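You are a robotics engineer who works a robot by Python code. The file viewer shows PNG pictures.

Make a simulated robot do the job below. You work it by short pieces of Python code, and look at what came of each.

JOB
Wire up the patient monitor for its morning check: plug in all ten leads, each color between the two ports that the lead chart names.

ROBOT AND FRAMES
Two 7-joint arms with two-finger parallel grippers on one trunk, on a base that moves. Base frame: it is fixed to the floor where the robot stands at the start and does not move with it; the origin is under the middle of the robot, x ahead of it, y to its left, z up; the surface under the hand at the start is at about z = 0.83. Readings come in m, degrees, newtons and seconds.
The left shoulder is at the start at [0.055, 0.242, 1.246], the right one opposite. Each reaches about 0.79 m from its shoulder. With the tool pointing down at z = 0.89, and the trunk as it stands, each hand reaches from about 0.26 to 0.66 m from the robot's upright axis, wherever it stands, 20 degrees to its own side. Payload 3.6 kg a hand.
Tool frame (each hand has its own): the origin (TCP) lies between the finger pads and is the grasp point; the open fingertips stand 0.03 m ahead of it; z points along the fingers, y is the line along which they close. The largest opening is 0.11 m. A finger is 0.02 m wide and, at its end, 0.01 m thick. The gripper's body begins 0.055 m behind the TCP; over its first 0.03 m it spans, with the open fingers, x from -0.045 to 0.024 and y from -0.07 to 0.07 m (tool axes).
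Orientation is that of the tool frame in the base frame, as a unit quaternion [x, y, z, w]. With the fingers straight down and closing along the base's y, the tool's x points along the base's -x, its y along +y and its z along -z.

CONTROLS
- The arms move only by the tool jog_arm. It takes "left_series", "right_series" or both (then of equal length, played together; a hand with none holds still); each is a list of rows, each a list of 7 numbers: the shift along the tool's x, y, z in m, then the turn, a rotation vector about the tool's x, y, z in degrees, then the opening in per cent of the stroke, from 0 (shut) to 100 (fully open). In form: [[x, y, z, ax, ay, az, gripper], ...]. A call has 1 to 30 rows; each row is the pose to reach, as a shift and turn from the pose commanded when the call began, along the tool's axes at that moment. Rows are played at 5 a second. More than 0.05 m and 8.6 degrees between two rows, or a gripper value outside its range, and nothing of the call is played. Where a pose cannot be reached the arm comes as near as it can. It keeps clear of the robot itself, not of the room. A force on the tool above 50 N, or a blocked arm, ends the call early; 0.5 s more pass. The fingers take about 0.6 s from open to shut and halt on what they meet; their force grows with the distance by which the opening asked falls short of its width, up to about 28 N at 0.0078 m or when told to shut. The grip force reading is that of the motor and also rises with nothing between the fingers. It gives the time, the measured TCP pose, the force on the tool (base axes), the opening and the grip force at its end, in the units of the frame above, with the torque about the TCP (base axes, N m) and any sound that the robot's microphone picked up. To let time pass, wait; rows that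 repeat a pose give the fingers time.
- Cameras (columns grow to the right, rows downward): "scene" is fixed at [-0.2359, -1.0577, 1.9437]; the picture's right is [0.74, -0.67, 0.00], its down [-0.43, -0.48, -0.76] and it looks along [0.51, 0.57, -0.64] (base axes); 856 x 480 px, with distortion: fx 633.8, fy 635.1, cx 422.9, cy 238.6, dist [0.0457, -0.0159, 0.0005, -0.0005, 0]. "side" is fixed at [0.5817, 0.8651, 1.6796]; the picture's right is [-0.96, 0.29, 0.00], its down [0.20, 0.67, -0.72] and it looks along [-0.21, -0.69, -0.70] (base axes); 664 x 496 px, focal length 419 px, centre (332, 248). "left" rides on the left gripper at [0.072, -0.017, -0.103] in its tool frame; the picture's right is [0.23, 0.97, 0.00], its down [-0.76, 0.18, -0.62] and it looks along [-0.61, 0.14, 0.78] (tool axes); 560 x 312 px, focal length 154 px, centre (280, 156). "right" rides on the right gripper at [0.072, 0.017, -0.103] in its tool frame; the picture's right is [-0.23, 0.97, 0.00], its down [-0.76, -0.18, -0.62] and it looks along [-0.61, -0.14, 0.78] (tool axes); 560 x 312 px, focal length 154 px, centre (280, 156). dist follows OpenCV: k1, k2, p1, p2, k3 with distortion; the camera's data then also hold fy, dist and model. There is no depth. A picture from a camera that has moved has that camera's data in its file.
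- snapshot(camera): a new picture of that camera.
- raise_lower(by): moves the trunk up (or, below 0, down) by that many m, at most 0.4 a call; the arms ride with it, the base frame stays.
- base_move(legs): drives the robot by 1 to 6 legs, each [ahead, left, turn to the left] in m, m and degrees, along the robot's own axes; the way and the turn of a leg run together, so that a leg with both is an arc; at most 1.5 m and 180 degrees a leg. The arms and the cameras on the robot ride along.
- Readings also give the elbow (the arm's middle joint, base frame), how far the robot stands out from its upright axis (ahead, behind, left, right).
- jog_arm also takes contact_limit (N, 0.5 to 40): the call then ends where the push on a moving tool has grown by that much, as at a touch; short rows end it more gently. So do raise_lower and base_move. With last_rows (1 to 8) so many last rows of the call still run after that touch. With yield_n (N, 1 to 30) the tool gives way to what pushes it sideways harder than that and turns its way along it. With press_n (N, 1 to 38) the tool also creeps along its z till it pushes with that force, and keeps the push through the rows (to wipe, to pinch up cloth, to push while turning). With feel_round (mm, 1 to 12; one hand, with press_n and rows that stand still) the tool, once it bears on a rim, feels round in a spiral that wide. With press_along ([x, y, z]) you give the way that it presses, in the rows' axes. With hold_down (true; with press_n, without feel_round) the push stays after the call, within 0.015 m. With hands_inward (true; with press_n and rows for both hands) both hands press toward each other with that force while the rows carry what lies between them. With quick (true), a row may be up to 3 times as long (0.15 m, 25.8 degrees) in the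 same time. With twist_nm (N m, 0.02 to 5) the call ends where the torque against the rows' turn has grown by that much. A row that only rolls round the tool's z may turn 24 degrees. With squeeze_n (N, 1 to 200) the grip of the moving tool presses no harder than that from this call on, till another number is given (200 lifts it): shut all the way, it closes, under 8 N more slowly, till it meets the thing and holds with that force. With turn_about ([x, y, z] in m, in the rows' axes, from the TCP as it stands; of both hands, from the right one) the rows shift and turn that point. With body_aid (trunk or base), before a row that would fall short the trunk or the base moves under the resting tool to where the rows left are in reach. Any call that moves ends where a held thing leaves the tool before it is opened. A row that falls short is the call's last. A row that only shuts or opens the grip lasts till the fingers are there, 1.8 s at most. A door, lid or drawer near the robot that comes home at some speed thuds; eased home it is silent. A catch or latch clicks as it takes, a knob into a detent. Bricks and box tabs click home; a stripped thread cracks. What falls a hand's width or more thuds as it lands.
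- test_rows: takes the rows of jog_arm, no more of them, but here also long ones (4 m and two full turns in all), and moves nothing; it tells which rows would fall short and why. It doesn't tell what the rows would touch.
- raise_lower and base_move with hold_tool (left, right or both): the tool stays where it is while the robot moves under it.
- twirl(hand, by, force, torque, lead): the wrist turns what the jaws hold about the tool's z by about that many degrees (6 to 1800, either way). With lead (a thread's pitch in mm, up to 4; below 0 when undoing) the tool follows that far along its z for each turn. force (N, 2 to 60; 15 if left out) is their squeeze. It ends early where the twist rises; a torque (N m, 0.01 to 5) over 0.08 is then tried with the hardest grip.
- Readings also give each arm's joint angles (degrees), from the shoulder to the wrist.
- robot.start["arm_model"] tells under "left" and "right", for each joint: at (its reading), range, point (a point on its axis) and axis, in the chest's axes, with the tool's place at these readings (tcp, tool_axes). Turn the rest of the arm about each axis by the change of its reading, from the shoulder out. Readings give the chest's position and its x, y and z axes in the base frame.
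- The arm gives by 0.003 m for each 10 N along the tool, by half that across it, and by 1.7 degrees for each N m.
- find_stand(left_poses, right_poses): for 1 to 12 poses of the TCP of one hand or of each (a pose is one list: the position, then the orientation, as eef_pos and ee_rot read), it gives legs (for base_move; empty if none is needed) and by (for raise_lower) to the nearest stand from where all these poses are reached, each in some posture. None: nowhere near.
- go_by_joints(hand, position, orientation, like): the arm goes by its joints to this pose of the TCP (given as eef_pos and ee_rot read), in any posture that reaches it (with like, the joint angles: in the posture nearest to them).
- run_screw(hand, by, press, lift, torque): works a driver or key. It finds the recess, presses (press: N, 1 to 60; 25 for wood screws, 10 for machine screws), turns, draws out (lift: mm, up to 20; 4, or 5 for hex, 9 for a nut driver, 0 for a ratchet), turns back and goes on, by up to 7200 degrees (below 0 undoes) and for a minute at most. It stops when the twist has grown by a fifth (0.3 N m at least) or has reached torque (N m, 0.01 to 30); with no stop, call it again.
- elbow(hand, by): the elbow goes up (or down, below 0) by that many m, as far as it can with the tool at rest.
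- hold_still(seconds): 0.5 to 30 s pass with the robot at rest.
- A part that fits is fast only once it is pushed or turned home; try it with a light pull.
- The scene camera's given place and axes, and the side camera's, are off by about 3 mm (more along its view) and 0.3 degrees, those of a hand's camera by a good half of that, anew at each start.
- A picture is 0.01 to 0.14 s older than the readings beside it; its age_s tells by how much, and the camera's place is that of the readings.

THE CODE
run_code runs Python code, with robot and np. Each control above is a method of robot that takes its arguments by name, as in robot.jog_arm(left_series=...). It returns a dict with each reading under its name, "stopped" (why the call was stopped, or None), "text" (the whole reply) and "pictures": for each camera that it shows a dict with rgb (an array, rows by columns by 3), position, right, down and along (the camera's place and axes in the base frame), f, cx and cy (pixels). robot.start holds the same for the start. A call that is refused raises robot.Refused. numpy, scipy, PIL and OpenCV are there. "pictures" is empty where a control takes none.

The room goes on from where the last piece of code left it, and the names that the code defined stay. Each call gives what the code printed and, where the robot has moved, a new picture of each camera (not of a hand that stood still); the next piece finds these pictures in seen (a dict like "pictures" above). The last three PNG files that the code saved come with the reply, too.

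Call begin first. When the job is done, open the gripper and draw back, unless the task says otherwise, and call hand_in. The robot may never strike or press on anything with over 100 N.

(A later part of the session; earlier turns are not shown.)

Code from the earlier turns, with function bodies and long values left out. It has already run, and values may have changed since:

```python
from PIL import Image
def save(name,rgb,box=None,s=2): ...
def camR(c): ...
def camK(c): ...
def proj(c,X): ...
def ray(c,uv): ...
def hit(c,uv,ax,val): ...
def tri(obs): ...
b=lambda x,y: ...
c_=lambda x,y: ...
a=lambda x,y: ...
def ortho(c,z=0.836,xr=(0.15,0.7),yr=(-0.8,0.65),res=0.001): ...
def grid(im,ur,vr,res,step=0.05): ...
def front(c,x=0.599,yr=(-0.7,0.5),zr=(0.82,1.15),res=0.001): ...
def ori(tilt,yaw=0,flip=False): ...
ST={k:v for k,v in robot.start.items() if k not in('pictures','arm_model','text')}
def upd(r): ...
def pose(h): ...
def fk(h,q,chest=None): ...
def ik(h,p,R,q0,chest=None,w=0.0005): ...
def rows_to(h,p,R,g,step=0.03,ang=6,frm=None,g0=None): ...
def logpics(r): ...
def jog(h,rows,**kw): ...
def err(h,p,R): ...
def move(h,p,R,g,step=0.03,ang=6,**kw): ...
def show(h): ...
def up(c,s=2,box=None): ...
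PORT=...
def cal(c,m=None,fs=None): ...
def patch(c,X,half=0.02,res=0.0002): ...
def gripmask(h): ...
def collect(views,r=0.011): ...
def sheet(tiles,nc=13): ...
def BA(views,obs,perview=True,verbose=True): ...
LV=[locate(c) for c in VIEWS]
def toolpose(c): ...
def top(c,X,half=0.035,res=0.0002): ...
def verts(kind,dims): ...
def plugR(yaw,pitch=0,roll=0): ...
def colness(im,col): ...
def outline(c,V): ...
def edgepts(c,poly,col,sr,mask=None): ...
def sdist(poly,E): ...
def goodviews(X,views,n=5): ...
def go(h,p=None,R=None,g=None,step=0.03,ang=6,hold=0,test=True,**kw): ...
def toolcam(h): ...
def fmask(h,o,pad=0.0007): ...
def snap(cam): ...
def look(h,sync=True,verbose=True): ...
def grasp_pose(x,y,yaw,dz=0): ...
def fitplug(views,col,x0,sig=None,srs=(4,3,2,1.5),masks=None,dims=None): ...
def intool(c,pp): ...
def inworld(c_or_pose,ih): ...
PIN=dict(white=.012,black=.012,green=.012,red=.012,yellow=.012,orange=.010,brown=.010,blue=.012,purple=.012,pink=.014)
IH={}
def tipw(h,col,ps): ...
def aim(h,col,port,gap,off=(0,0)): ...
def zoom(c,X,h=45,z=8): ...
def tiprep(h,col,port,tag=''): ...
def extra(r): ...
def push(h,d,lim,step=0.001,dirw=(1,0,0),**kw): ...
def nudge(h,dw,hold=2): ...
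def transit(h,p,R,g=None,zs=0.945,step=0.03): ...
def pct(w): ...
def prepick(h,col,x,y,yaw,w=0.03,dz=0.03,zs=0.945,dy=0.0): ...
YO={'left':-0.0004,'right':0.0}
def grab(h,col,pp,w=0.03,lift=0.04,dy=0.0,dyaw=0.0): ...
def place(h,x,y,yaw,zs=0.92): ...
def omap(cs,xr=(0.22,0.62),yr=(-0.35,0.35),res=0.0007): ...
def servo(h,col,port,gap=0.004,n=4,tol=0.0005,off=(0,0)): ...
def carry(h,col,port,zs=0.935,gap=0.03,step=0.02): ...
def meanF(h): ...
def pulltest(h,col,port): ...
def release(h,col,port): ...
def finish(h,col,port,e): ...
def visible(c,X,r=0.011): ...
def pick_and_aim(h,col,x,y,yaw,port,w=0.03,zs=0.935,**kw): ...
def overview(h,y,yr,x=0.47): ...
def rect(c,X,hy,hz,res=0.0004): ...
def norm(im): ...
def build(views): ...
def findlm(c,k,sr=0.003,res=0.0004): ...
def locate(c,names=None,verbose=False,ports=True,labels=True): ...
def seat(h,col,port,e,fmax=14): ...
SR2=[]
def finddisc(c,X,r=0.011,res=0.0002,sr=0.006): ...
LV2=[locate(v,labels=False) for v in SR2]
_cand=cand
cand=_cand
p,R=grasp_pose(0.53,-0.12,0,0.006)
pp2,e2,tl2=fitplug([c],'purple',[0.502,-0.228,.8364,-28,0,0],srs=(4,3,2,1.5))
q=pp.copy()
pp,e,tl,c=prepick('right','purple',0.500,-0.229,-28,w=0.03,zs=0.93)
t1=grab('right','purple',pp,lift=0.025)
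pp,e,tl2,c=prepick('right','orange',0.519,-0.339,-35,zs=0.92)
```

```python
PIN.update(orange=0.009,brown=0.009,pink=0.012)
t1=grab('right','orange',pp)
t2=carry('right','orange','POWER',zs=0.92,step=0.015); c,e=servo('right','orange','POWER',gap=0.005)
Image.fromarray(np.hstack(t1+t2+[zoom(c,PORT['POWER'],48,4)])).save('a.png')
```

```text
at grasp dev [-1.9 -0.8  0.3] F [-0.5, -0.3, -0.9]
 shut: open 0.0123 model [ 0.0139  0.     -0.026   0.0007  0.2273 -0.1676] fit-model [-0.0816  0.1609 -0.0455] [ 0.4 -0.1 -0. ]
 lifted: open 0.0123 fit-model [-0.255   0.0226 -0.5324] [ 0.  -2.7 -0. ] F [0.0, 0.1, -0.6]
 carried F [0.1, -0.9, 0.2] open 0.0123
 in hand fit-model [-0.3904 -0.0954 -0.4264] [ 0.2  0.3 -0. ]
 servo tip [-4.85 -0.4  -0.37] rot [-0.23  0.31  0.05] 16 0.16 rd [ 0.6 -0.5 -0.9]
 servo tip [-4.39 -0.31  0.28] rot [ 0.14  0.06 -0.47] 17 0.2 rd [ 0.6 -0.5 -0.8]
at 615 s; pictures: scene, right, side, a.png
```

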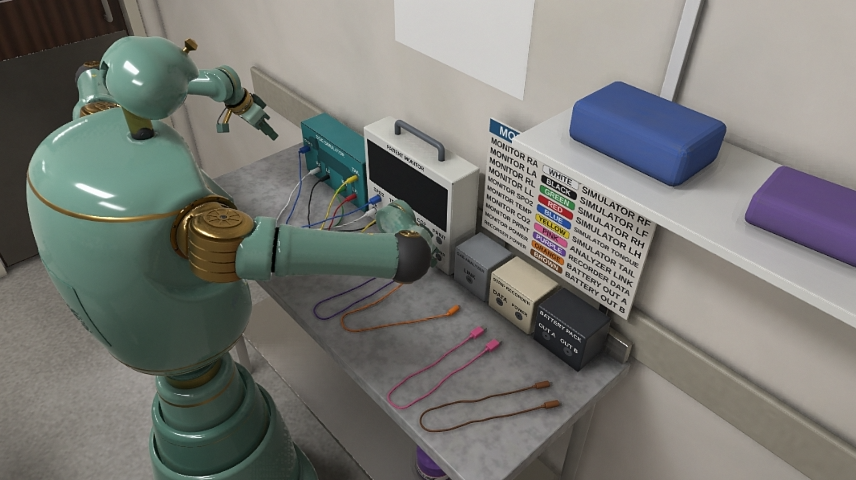

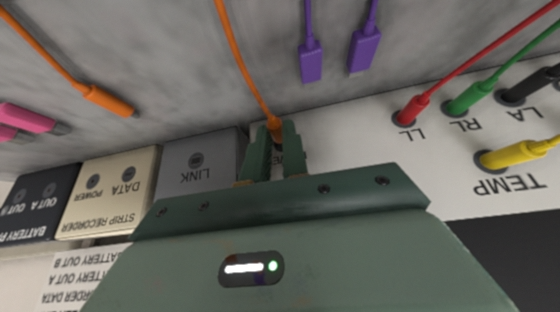

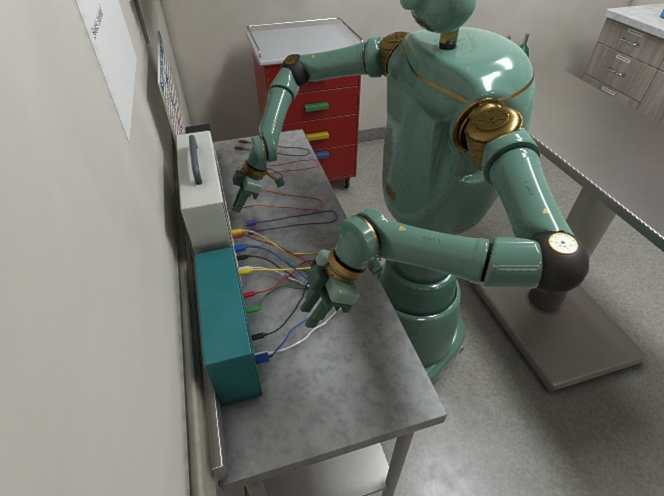

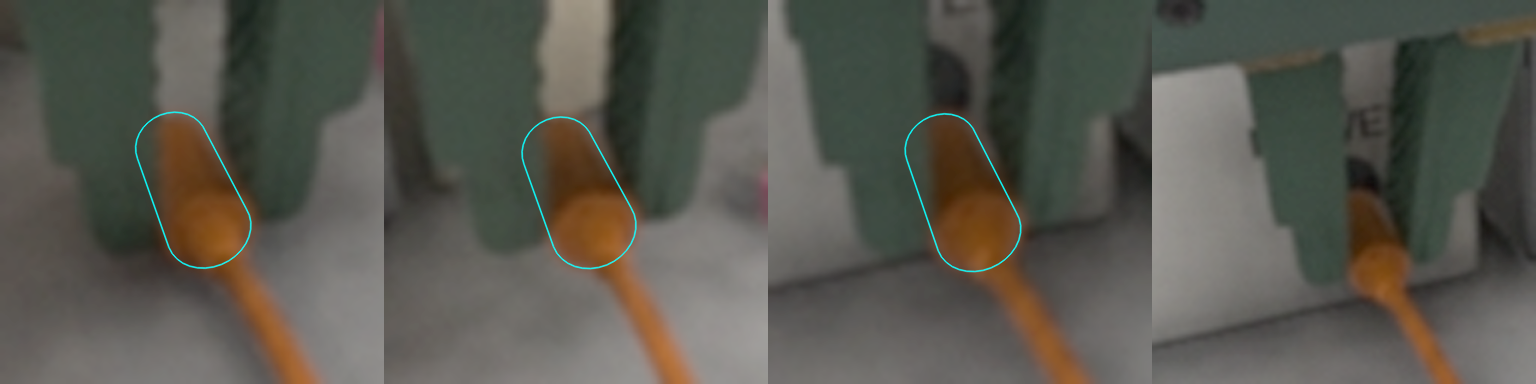

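```python
c=finish('right','orange','POWER',e)
assert c is not None
go('right',[0.49,-0.33,0.95],ori(25),hold=1); c=look('right',verbose=False)
Image.fromarray(omap([c],yr=(-0.7,-0.05),res=0.0006)).save('b.png')
```

```text
push ["stopped in row 11 (right hand): the force on the tool changed by as much as was asked; the commanded pose now lies on the row's line, as far along as the tool got"] F [-1.2, -1.4, 1.6]
 in tip [2.81 0.21 0.99] rot [ 0.13  0.22 -0.52] F [-1.2, -1.4, 1.6] open 0.0123 15
NOT IN
Traceback (most recent call last):
  File "code63", line 3, in <module>
    assert c is not None
           ^^^^^^^^^^^^^
AssertionError
at 618 s; pictures: scene, right, side
```

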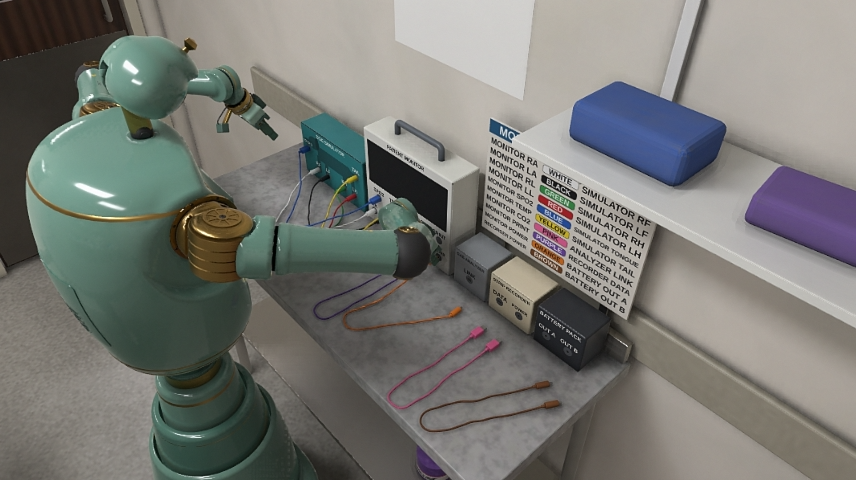

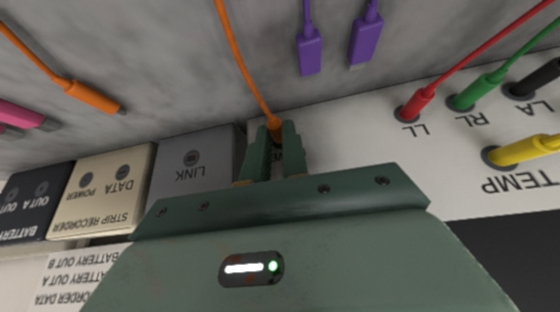

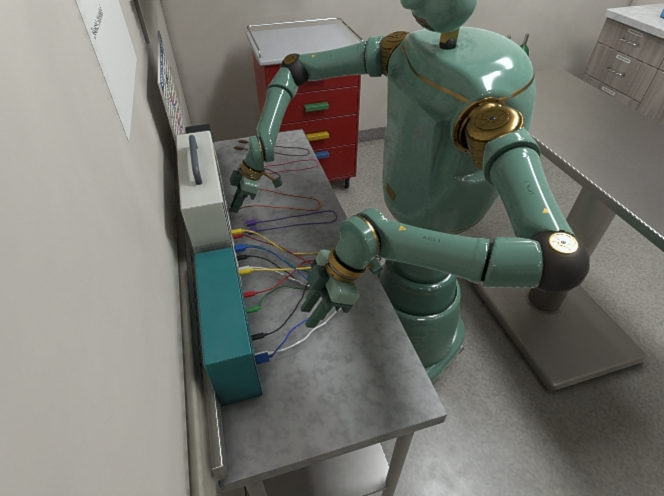

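```python
nudge('right',[0,0,0.0005]); r=push('right',0.004,8,step=0.0007); c,e=tiprep('right','orange','POWER'); print(meanF('right'))
if e[0]>0.004:
    c=finish('right','orange','POWER',e)
    assert c is not None
    go('right',[0.49,-0.33,0.95],ori(25),hold=1); c=look('right',verbose=False)
    Image.fromarray(omap([c],yr=(-0.7,-0.05),res=0.0006)).save('b.png')
```

```text
push [] F [-8.9, 0.4, -0.6]
 tip [3.62 0.25 1.  ] rot [ 0.13  0.73 -0.03] F [-8.9, 0.4, -0.6] open 0.0123 13
[-7.7 -1.  -0.3]
at 621 s; pictures: scene, side
```

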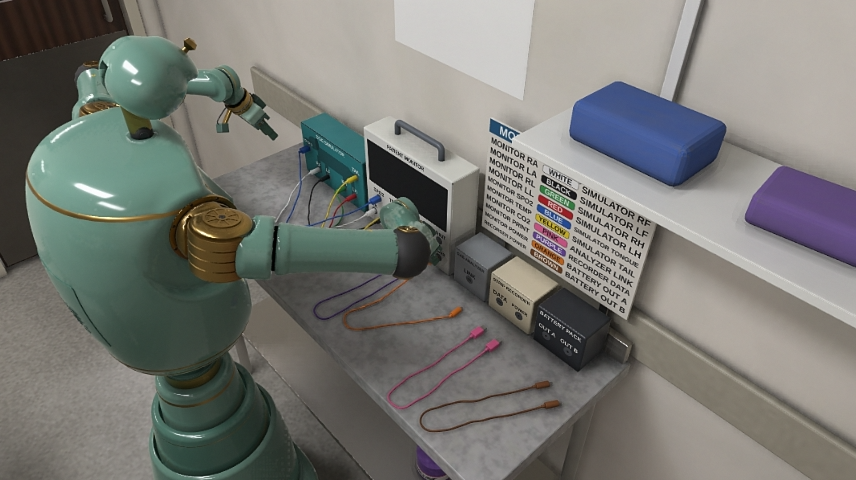

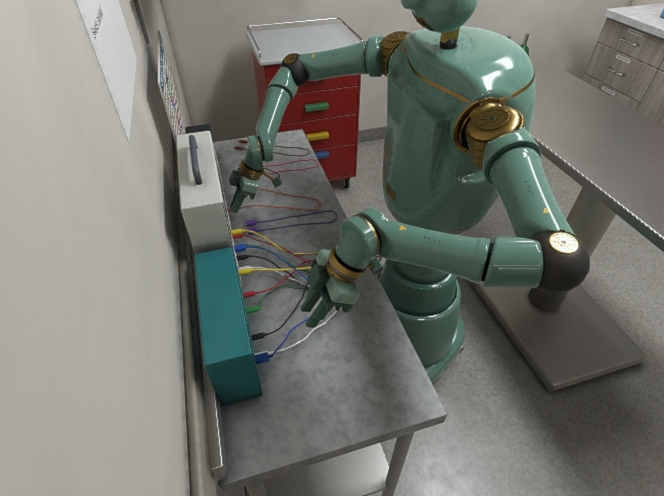

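```python
r=nudge('right',[-0.0025,0,0]); tiprep('right','orange','POWER','eased');print(r['right_force'])
for d in ([0,0.0015,0],[0,-0.003,0],[0,0.0015,0],[0,0,0.0015],[0,0,-0.003],[0,0,0.0015]):
    r=nudge('right',d); c,e=tiprep('right','orange','POWER',str(d))
x0=inworld(c,IH['right']); pp2,_,tl=fitplug([c],'orange',x0,sig=[.001,.0005,.001,1,5,1,.0002,.0002,.0002],srs=(2,2,1.5));print((pp2[:3]-x0[:3])*1000,pp2[3:6]-x0[3:])
Image.fromarray(np.hstack(tl+[zoom(c,PORT['POWER'],24,8),zoom(snap('side'),PORT['POWER'],24,8)])).save('a.png')
```

```text
eased tip [3.68 0.25 1.01] rot [0.14 0.31 0.01] F [-3.6, 0.3, -0.5] open 0.0123 14
[-3.6, 0.3, -0.5]
[0, 0.0015, 0] tip [3.68 0.33 1.01] rot [-0.03  0.33 -0.24] F [-2.3, -2.7, -2.2] open 0.0123 14
[0, -0.003, 0] tip [3.62 0.27 1.04] rot [0.21 0.43 0.08] F [-0.9, 1.1, -2.0] open 0.0123 14
[0, 0.0015, 0] tip [3.62 0.26 1.04] rot [0.14 0.42 0.03] F [-1.3, 0.2, -1.7] open 0.0123 14
[0, 0, 0.0015] tip [3.66 0.24 1.05] rot [0.18 0.59 0.06] F [-2.9, 1.0, -3.2] open 0.0123 14
[0, 0, -0.003] tip [3.71 0.26 1.01] rot [ 0.08 -0.01 -0.04] F [-3.4, -0.4, 2.9] open 0.0123 13
[0, 0, 0.0015] tip [3.63 0.33 1.04] rot [ 0.08  0.2  -0.06] F [-2.1, -1.0, 1.9] open 0.0123 14
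[-0.3088 -0.2146 -0.1728] [-0.0286  1.5558 -0.0097]
at 626 s; pictures: scene, side, a.png
```

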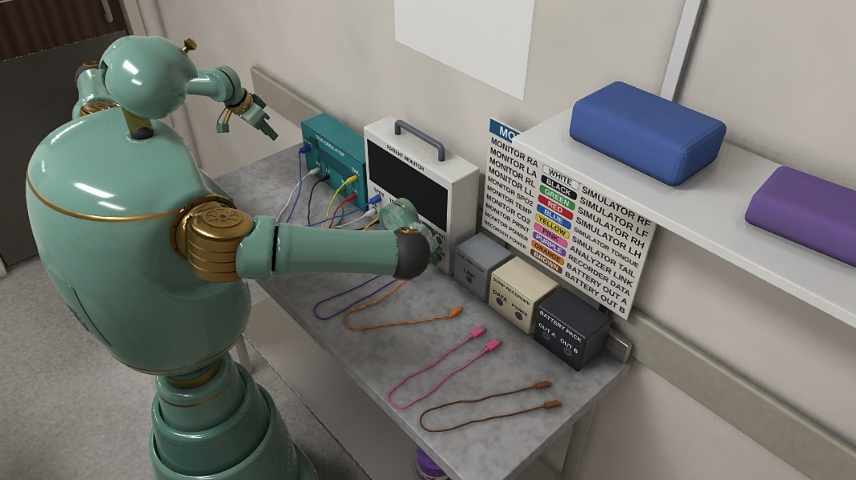

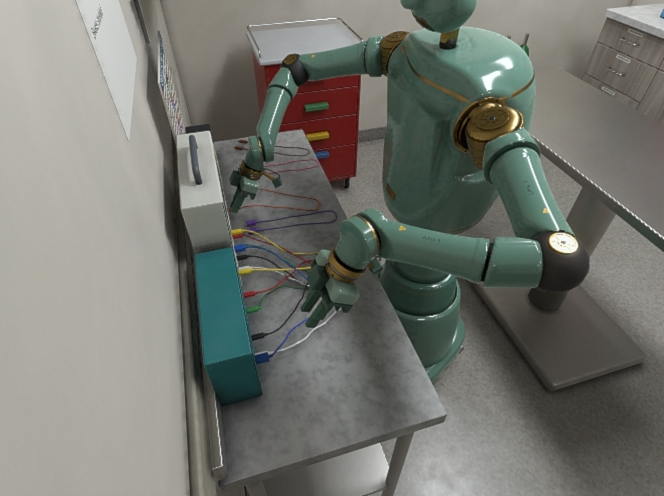

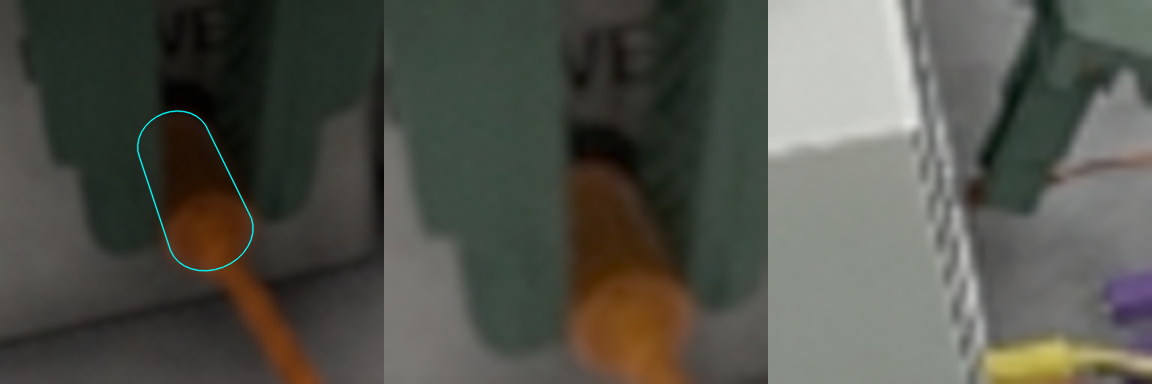

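```python
r=push('right',0.0085,18,step=0.0005); c,e=tiprep('right','orange','POWER'); print(meanF('right'))
```

```text
push ['heard: snap'] F [-9.3, 0.0, 1.1]
 tip [8.8  0.29 0.9 ] rot [ 0.1   0.65 -0.09] F [-9.3, 0.0, 1.1] open 0.0123 12
[-9.8 -0.2  1.5]
at 630 s; pictures: scene, right, side
```

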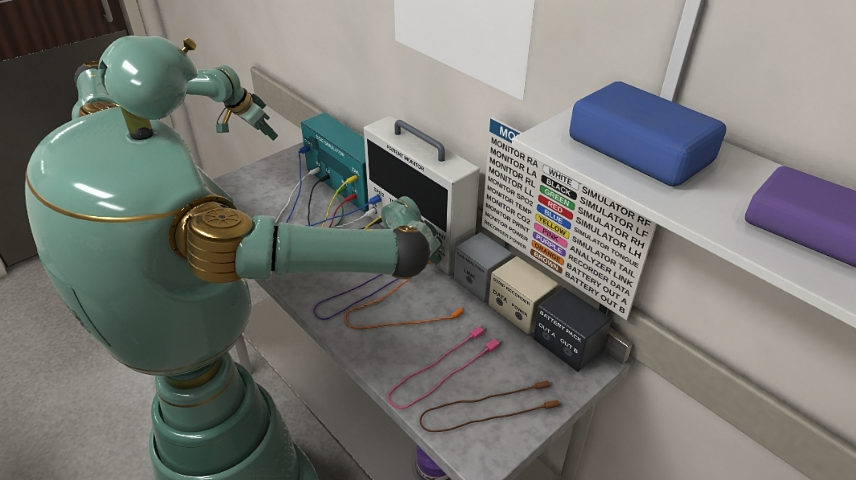

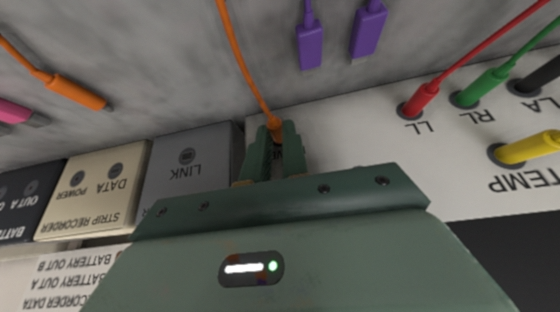

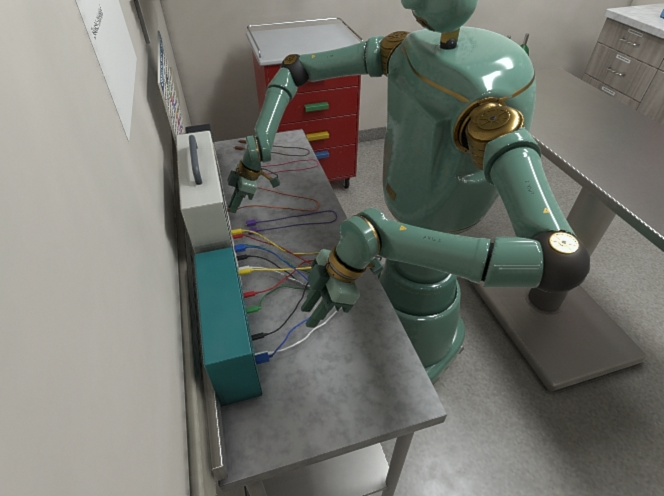

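```python
r=nudge('right',[0.0015,0,0]); c,e=tiprep('right','orange','POWER'); print(extra(r))
assert pulltest('right','orange','POWER'); release('right','orange','POWER')
go('right',[0.49,-0.33,0.95],ori(25),hold=1); c=look('right',verbose=False)
Image.fromarray(omap([c],yr=(-0.7,-0.05),res=0.0006)).save('b.png')
```

```text
tip [8.86 0.3  0.88] rot [ 0.16  0.68 -0.07] F [-12.4, 0.0, 1.4] open 0.0123 12
[]
 before pull tip [8.86 0.31 0.87] rot [ 0.17  0.7  -0.06] F [-12.7, -1.2, 2.0] open 0.0123 12
 pulled tip [8.78 0.29 0.94] rot [ 0.13  0.09 -0.03] F [1.8, 0.7, 0.0] open 0.0123 12
 pull F [1.8 0.7 0. ] moved -0.08
 relaxed [0.0, 0.5, 1.0]
at 639 s; pictures: scene, right, side, b.png
```

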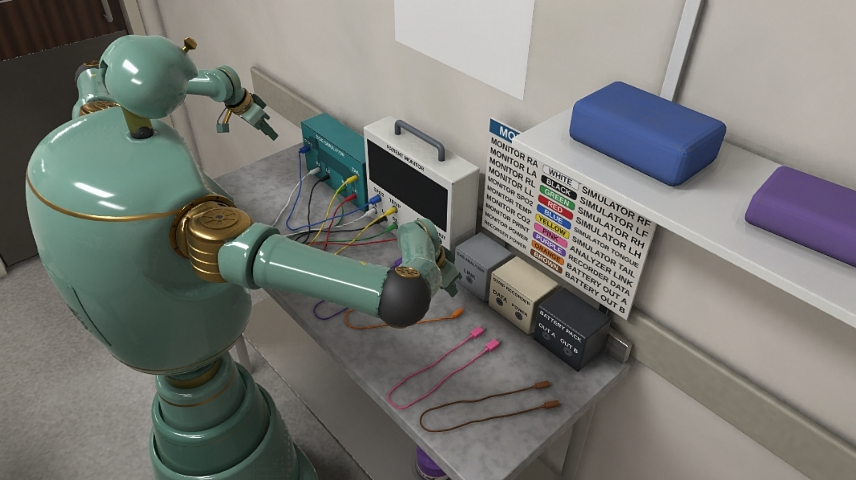

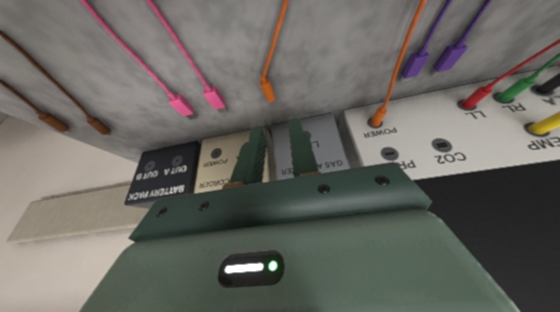

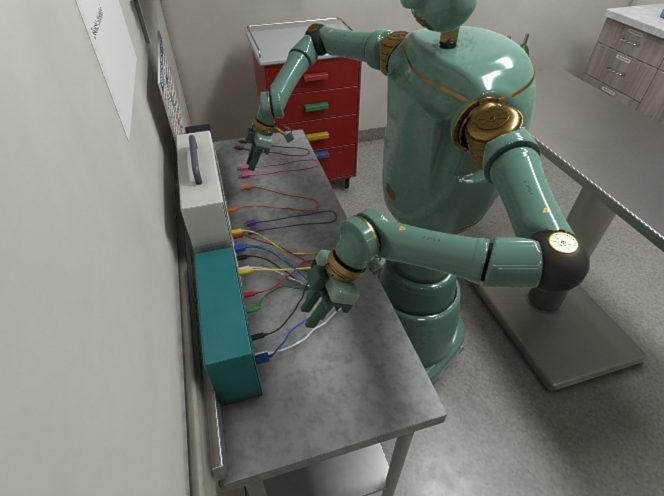

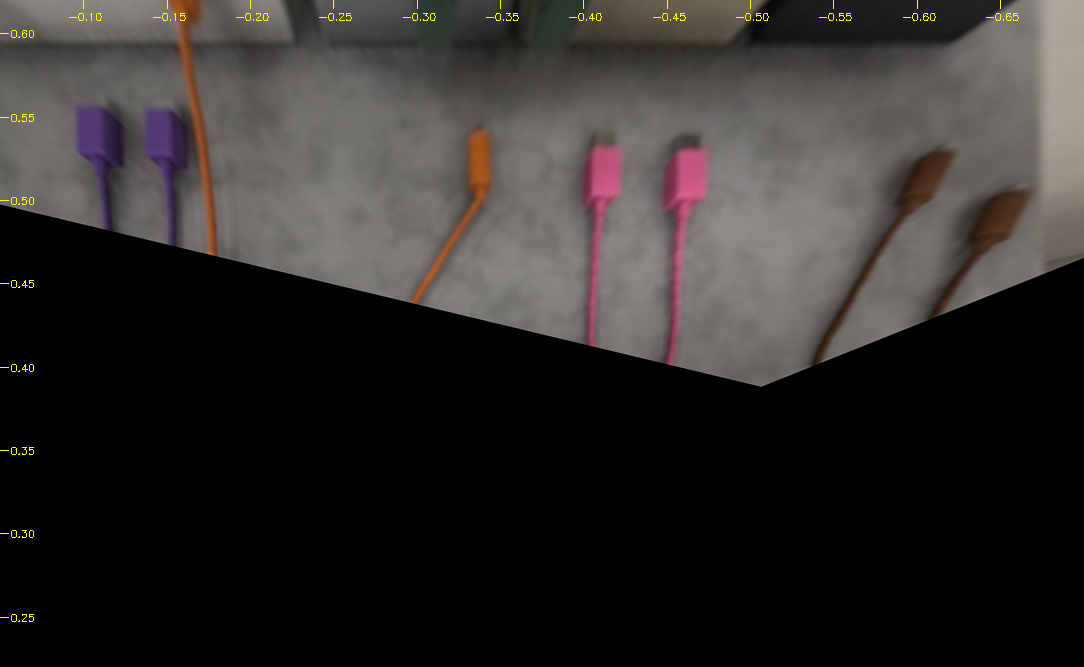

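```python
YO['right']=-0.0002
def seat(h,col,port,e,fmax=16):
    d=PIN[col]; heard=[]
    r=push(h,max(0.0065-e[0],0.002),7); heard+=extra(r); c,e=tiprep(h,col,port,' in')
    if e[0]<(0.002 if d<0.01 else 0.003): print('NOT IN'); return False
    F=meanF(h); print(' F',F)
    lat=np.clip(np.array([0,F[1],F[2]])/5000,-0.0007,0.0007)
    if np.abs(lat).max()>0.0004: nudge(h,lat,1)
    for i in range(3):
        r=push(h,max(d-e[0],0)+(0.0035 if i==0 else 0.002),fmax if i==0 else 10,step=0.0006); heard+=extra(r); F=meanF(h); c,e=tiprep(h,col,port,' seat')
        if any('snap' in s or 'click' in s for s in heard) and e[0]>d-0.001: break
        if F[0]<-fmax: break
    ok=any('snap' in s or 'click' in s for s in heard)
    print('heard snap:',ok,'depth short by',round((d-e[0])*1000,2))
    return ok and e[0]>d-0.0015
e=pick_and_aim('right','orange',0.523,-0.337,2,'A',zs=0.95)
```

```text
prepick orange [ 0.522  -0.3374  0.8364  2.2311 -0.0577  0.0221] res [ 0.1 68. ] ports 8 0.14
 at grasp dev [ 0.4 -0.6 -0.7] F [0.5, 0.5, 0.0]
 shut: open 0.0125 model [ 0.0138 -0.0002 -0.0255  0.0001  0.0801 -0.0554] fit-model [-0.6085 -0.0111 -0.0353] [ 0.  0. -0.]
 lifted: open 0.0125 fit-model [-0.2661 -0.2383 -0.2283] [ 0.1 -0.9  0. ] F [-0.6, 0.3, -0.4]
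 carried F [0.6, 0.5, -0.2] open 0.0125
 in hand fit-model [-0.2932 -0.1788 -0.1171] [-0.   2.2  0. ]
 servo tip [-4.83  0.46  0.26] rot [ 0.16  0.05 -0.16] 5 0.1 rd [ 0.8  0.8 -0.4]
 servo tip [-4.5  -0.38  0.53] rot [ 0.15  0.1  -0.09] 5 0.1 rd [0.4 0.  0.1]
 servo tip [-3.84 -0.05  0.01] rot [-0.07 -0.31 -0.13] 5 0.13 rd [-0.  -0.3  1.7]
at 655 s; pictures: scene, right, side, a.png
```

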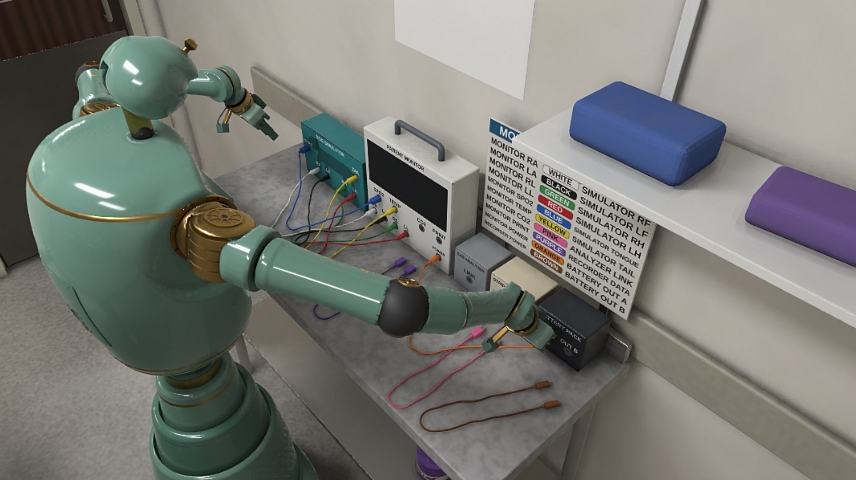

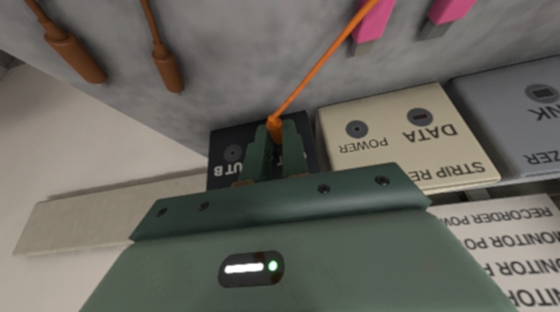

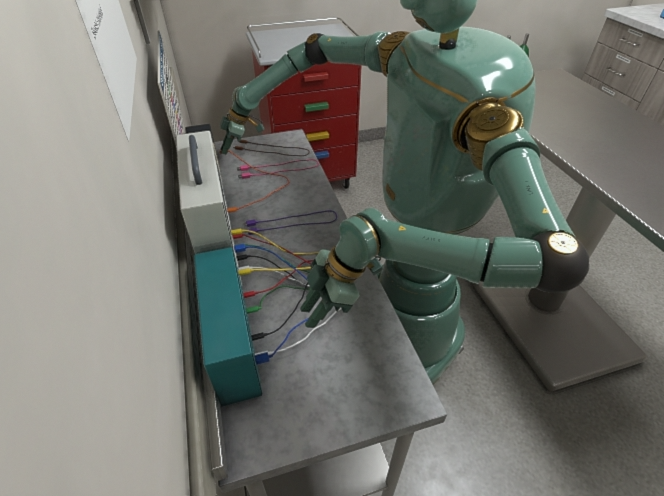

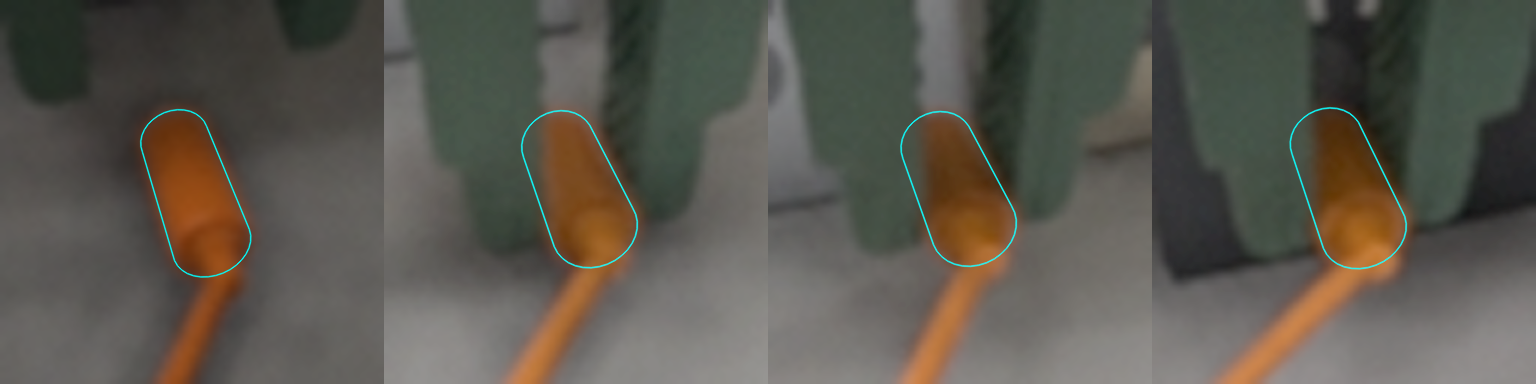

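```python
c=finish('right','orange','A',e)
assert c is not None
go('right',[0.47,-0.42,0.97],ori(15),hold=1); c=look('right')
print(dict(zip(c['used'],c['res'].reshape(-1,2).round(2).tolist())))
Image.fromarray(omap([c,snap('side')],yr=(-0.7,-0.05),res=0.0006)).save('b.png')
```

```text
push [] F [-5.9, 0.7, 1.1]
 in tip [ 2.48 -0.05  0.24] rot [-0.06  0.04  0.05] F [-5.9, 0.7, 1.1] open 0.0125 5
 F [-5.2  1.5  2. ]
push ['heard: snap'] F [-14.0, 4.4, 2.9]
 seat tip [ 9.58 -0.05  0.16] rot [-0.05  0.66  0.23] F [-15.3, 4.0, 3.6] open 0.0125 5
heard snap: True depth short by -0.58
 before pull tip [ 9.57 -0.06  0.15] rot [-0.05  0.68  0.22] F [-15.9, 4.1, 3.4] open 0.0125 5
 pulled tip [ 9.48 -0.03  0.22] rot [-0.09 -0.26  0.  ] F [2.5, -0.2, 0.5] open 0.0125 5
 pull F [ 2.5 -0.2  0.5] moved -0.09
 relaxed [-0.6, 0.4, 1.5]
loc ['CO2', 'PRINT', 'LINK', 'B', 'll_', 'co2_', 'print_', 'link_', 'b_'] 0.48 [ 0.89 -0.05 -0.18] [ 0.02 -0.08  0.09]
 true-cmd [-0.4 -1.4 -0.9] [-0.17  0.19  0.12]
{'CO2': [-0.01, -0.04], 'PRINT': [0.0, -0.01], 'LINK': [-0.04, 0.05], 'B': [0.03, 0.04], 'll_': [-0.48, -0.19], 'co2_': [0.07, 0.02], 'print_': [0.04, 0.06], 'link_': [-0.02, 0.04], 'b_': [0.04, -0.06]}
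at 670 s; pictures: scene, right, side, b.png
```

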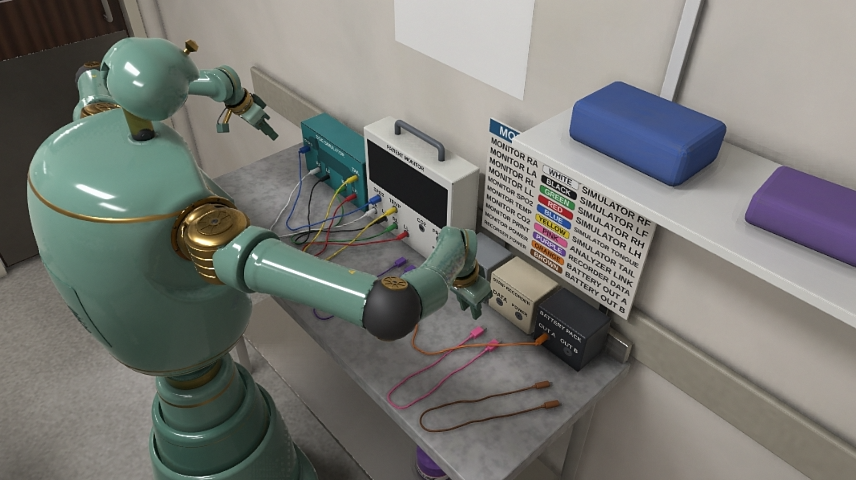

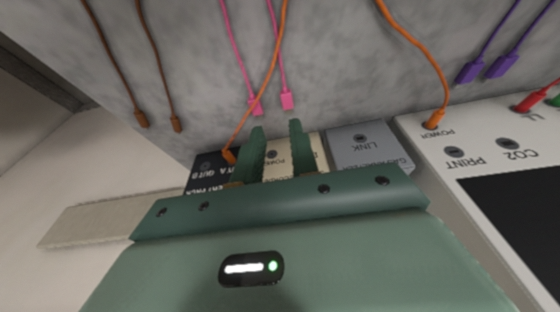

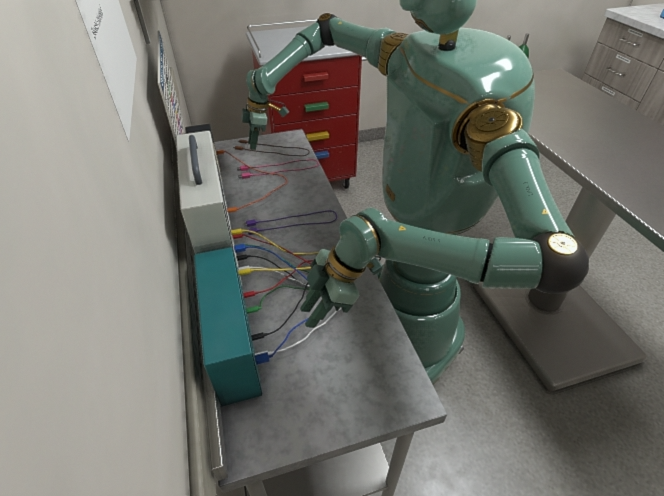

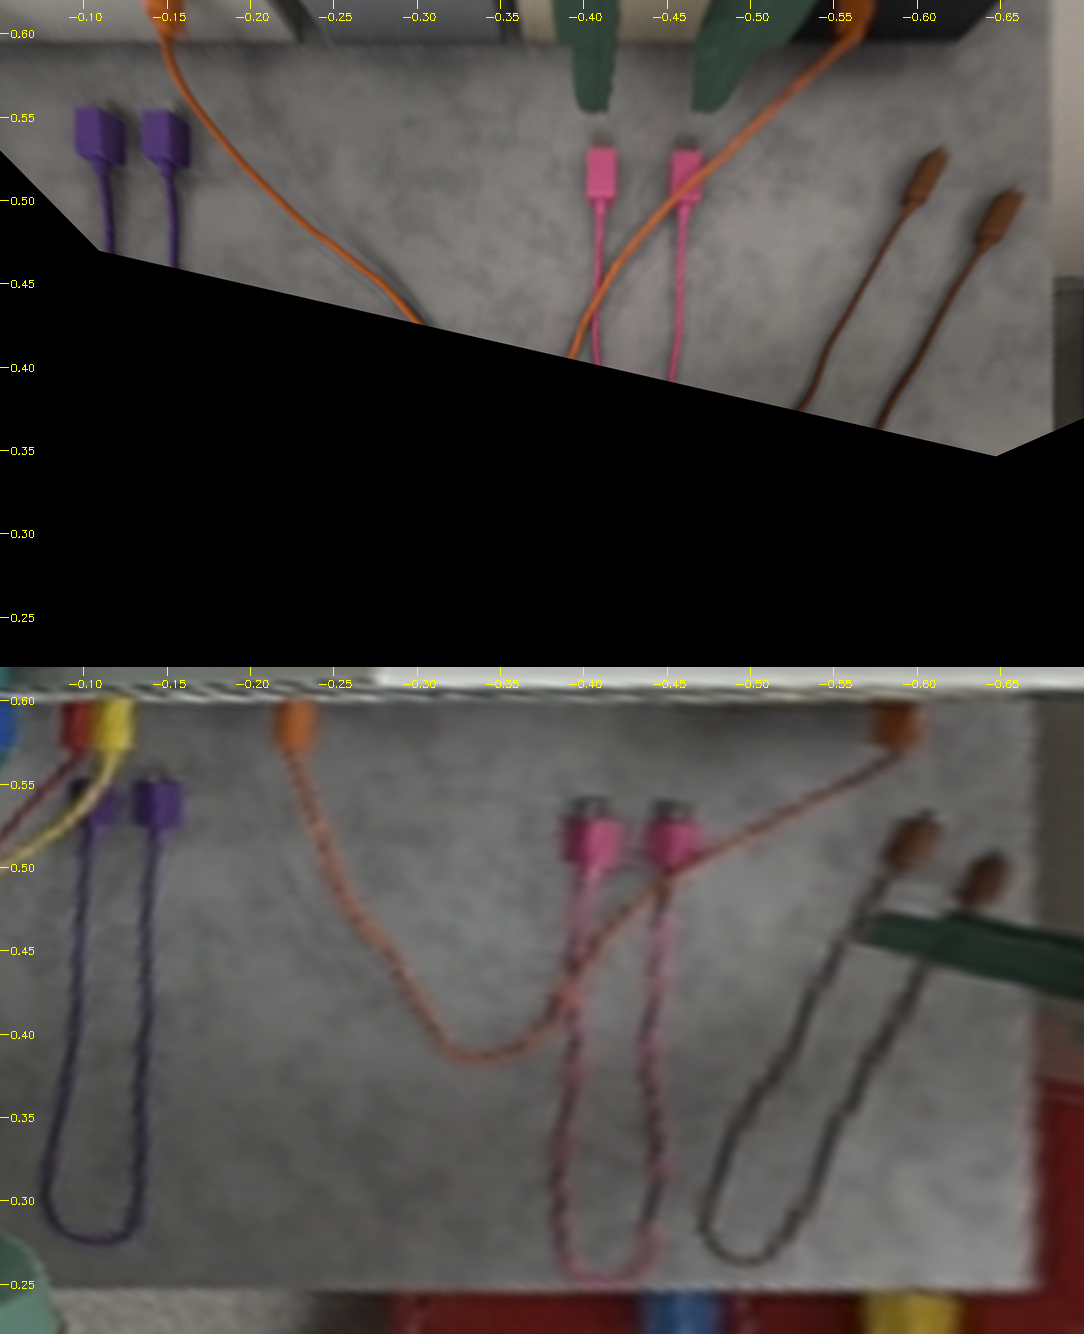

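```python
e=pick_and_aim('right','pink',0.5134,-0.4105,-1.5,'LINK',zs=0.90)
s3=snap('scene'); Image.fromarray(zoom(s3,np.array([0.45,-0.38,0.84]),90,5)).save('b.png')
```

```text
prepick pink [ 0.5125 -0.4106  0.8364 -2.3961 -0.0477 -0.0259] res [ 0.17 81.  ] ports 4 0.16
 at grasp dev [ 1.4 -0.1  0.6] F [0.9, 0.3, -0.5]
 shut: open 0.0161 model [ 0.0129 -0.0002 -0.0272  0.0003  0.0523 -0.3303] fit-model [0.5987 0.0907 0.0086] [-0.1 -0.1  0.2]
 lifted: open 0.0161 fit-model [ 0.2157  0.1055 -0.0515] [-0.2 -1.4  0.1] F [-0.5, 0.3, 0.6]
 carried F [0.1, 0.0, 0.7] open 0.0161
 in hand fit-model [0.1251 0.0798 0.2388] [-0.   1.   0.1]
 servo tip [-4.12  0.68 -0.42] rot [ 0.13 -0.15  0.07] 12 0.19 rd [-0.5  0.9 -0.2]
 servo tip [-3.61 -0.7  -0.  ] rot [-0.26  0.27  0.08] 12 0.18 rd [ 0.2 -0.1 -1. ]
 servo tip [-4.11  0.4  -0.66] rot [-0.26  0.28  0.08] 12 0.19 rd [-0.5 -0.3  0. ]
 servo tip [-3.77  0.49 -0.04] rot [ 0.13 -0.02  0.1 ] 12 0.2 rd [-0.4 -0.1 -0.1]
at 682 s; pictures: scene, right, side, a.png, b.png
```

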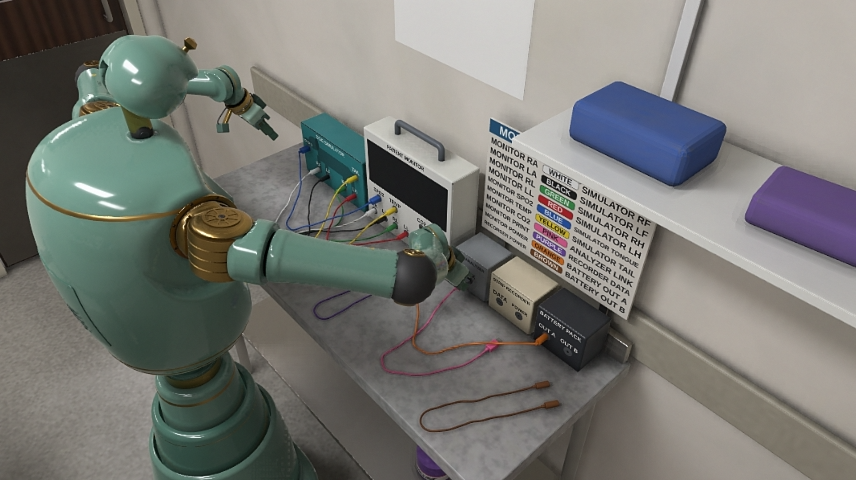

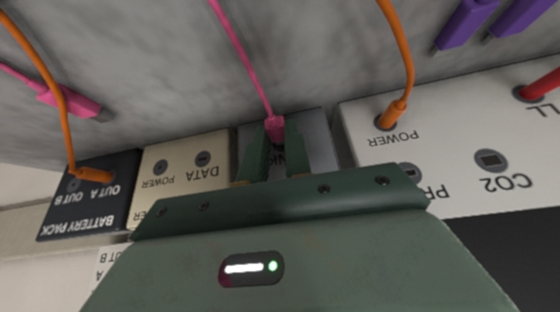

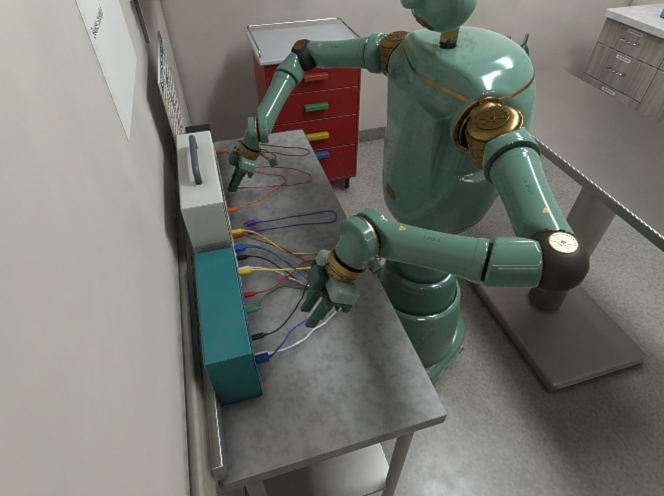

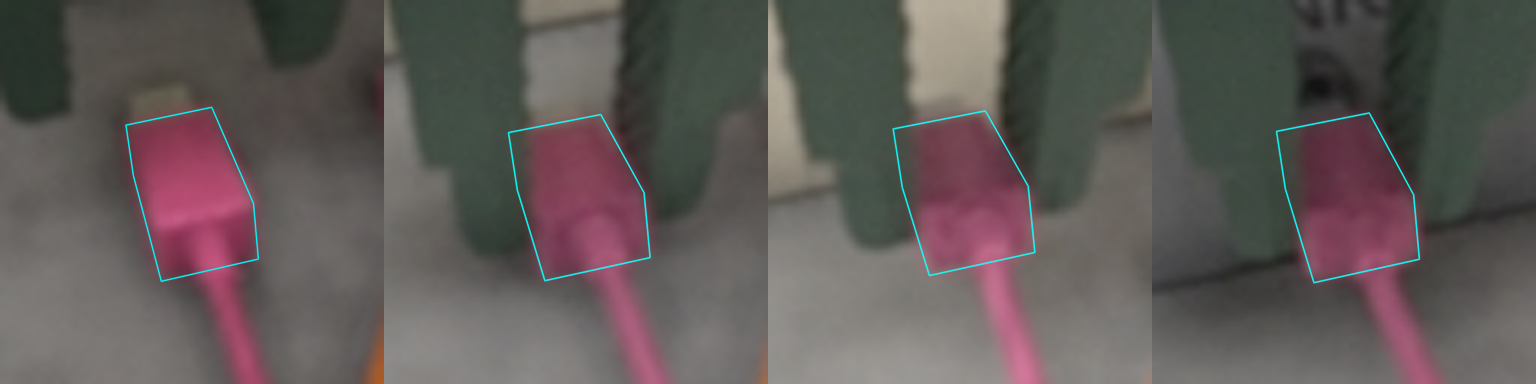

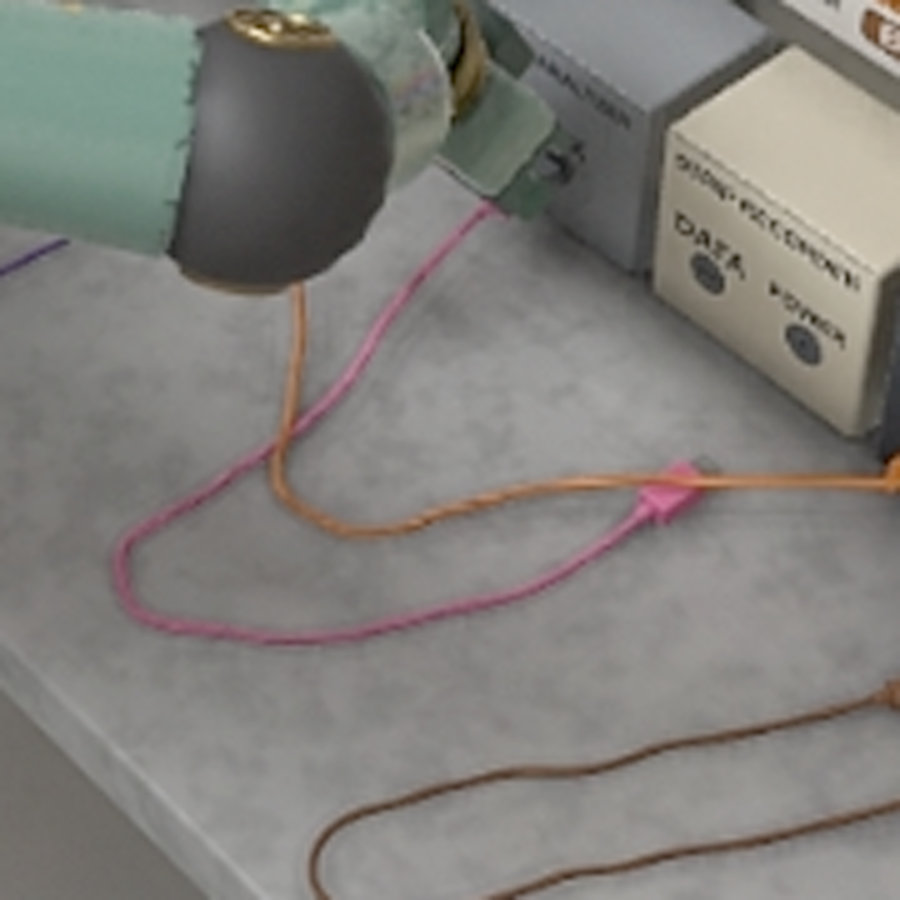

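```python
c=finish('right','pink','LINK',e)
assert c is not None
go('right',[0.45,-0.40,0.97],ori(5),g=100,hold=1); c=look('right')
Image.fromarray(omap([c,snap('side')],yr=(-0.7,-0.05),res=0.0006)).save('b.png')
```

```text
push [] F [-3.2, -0.2, -0.6]
 in tip [ 3.55  0.32 -0.04] rot [0.14 0.25 0.03] F [-3.2, -0.2, -0.6] open 0.0161 12
 F [-3.5  0.2 -0.1]
push ['heard: snap', "stopped in row 20 (right hand): the force on the tool changed by as much as was asked; the commanded pose now lies on the row's line, as far along as the tool got"] F [-4.4, 0.0, 2.0]
 seat tip [11.53  0.36 -0.03] rot [ 0.06 -0.12  0.05] F [-2.9, 0.6, 1.0] open 0.0161 10
heard snap: True depth short by 0.47
 before pull tip [11.54  0.36 -0.04] rot [ 0.06 -0.12  0.06] F [-3.2, -0.1, 0.4] open 0.0161 10
 pulled tip [11.5   0.36 -0.01] rot [-0.01 -0.48 -0.06] F [2.4, 0.0, 1.8] open 0.0161 11
 pull F [2.4 0.  1.8] moved -0.04
 relaxed [-1.2, -0.3, -2.2]
loc ['CO2', 'co2_'] 0.04 [ 0.23  0.35 -0.3 ] [ 0.02 -0.02 -0.02]
 true-cmd [0.4 0.  0.2] [ 0.2  -0.49 -0.16]
at 699 s; pictures: scene, right, side, b.png
```

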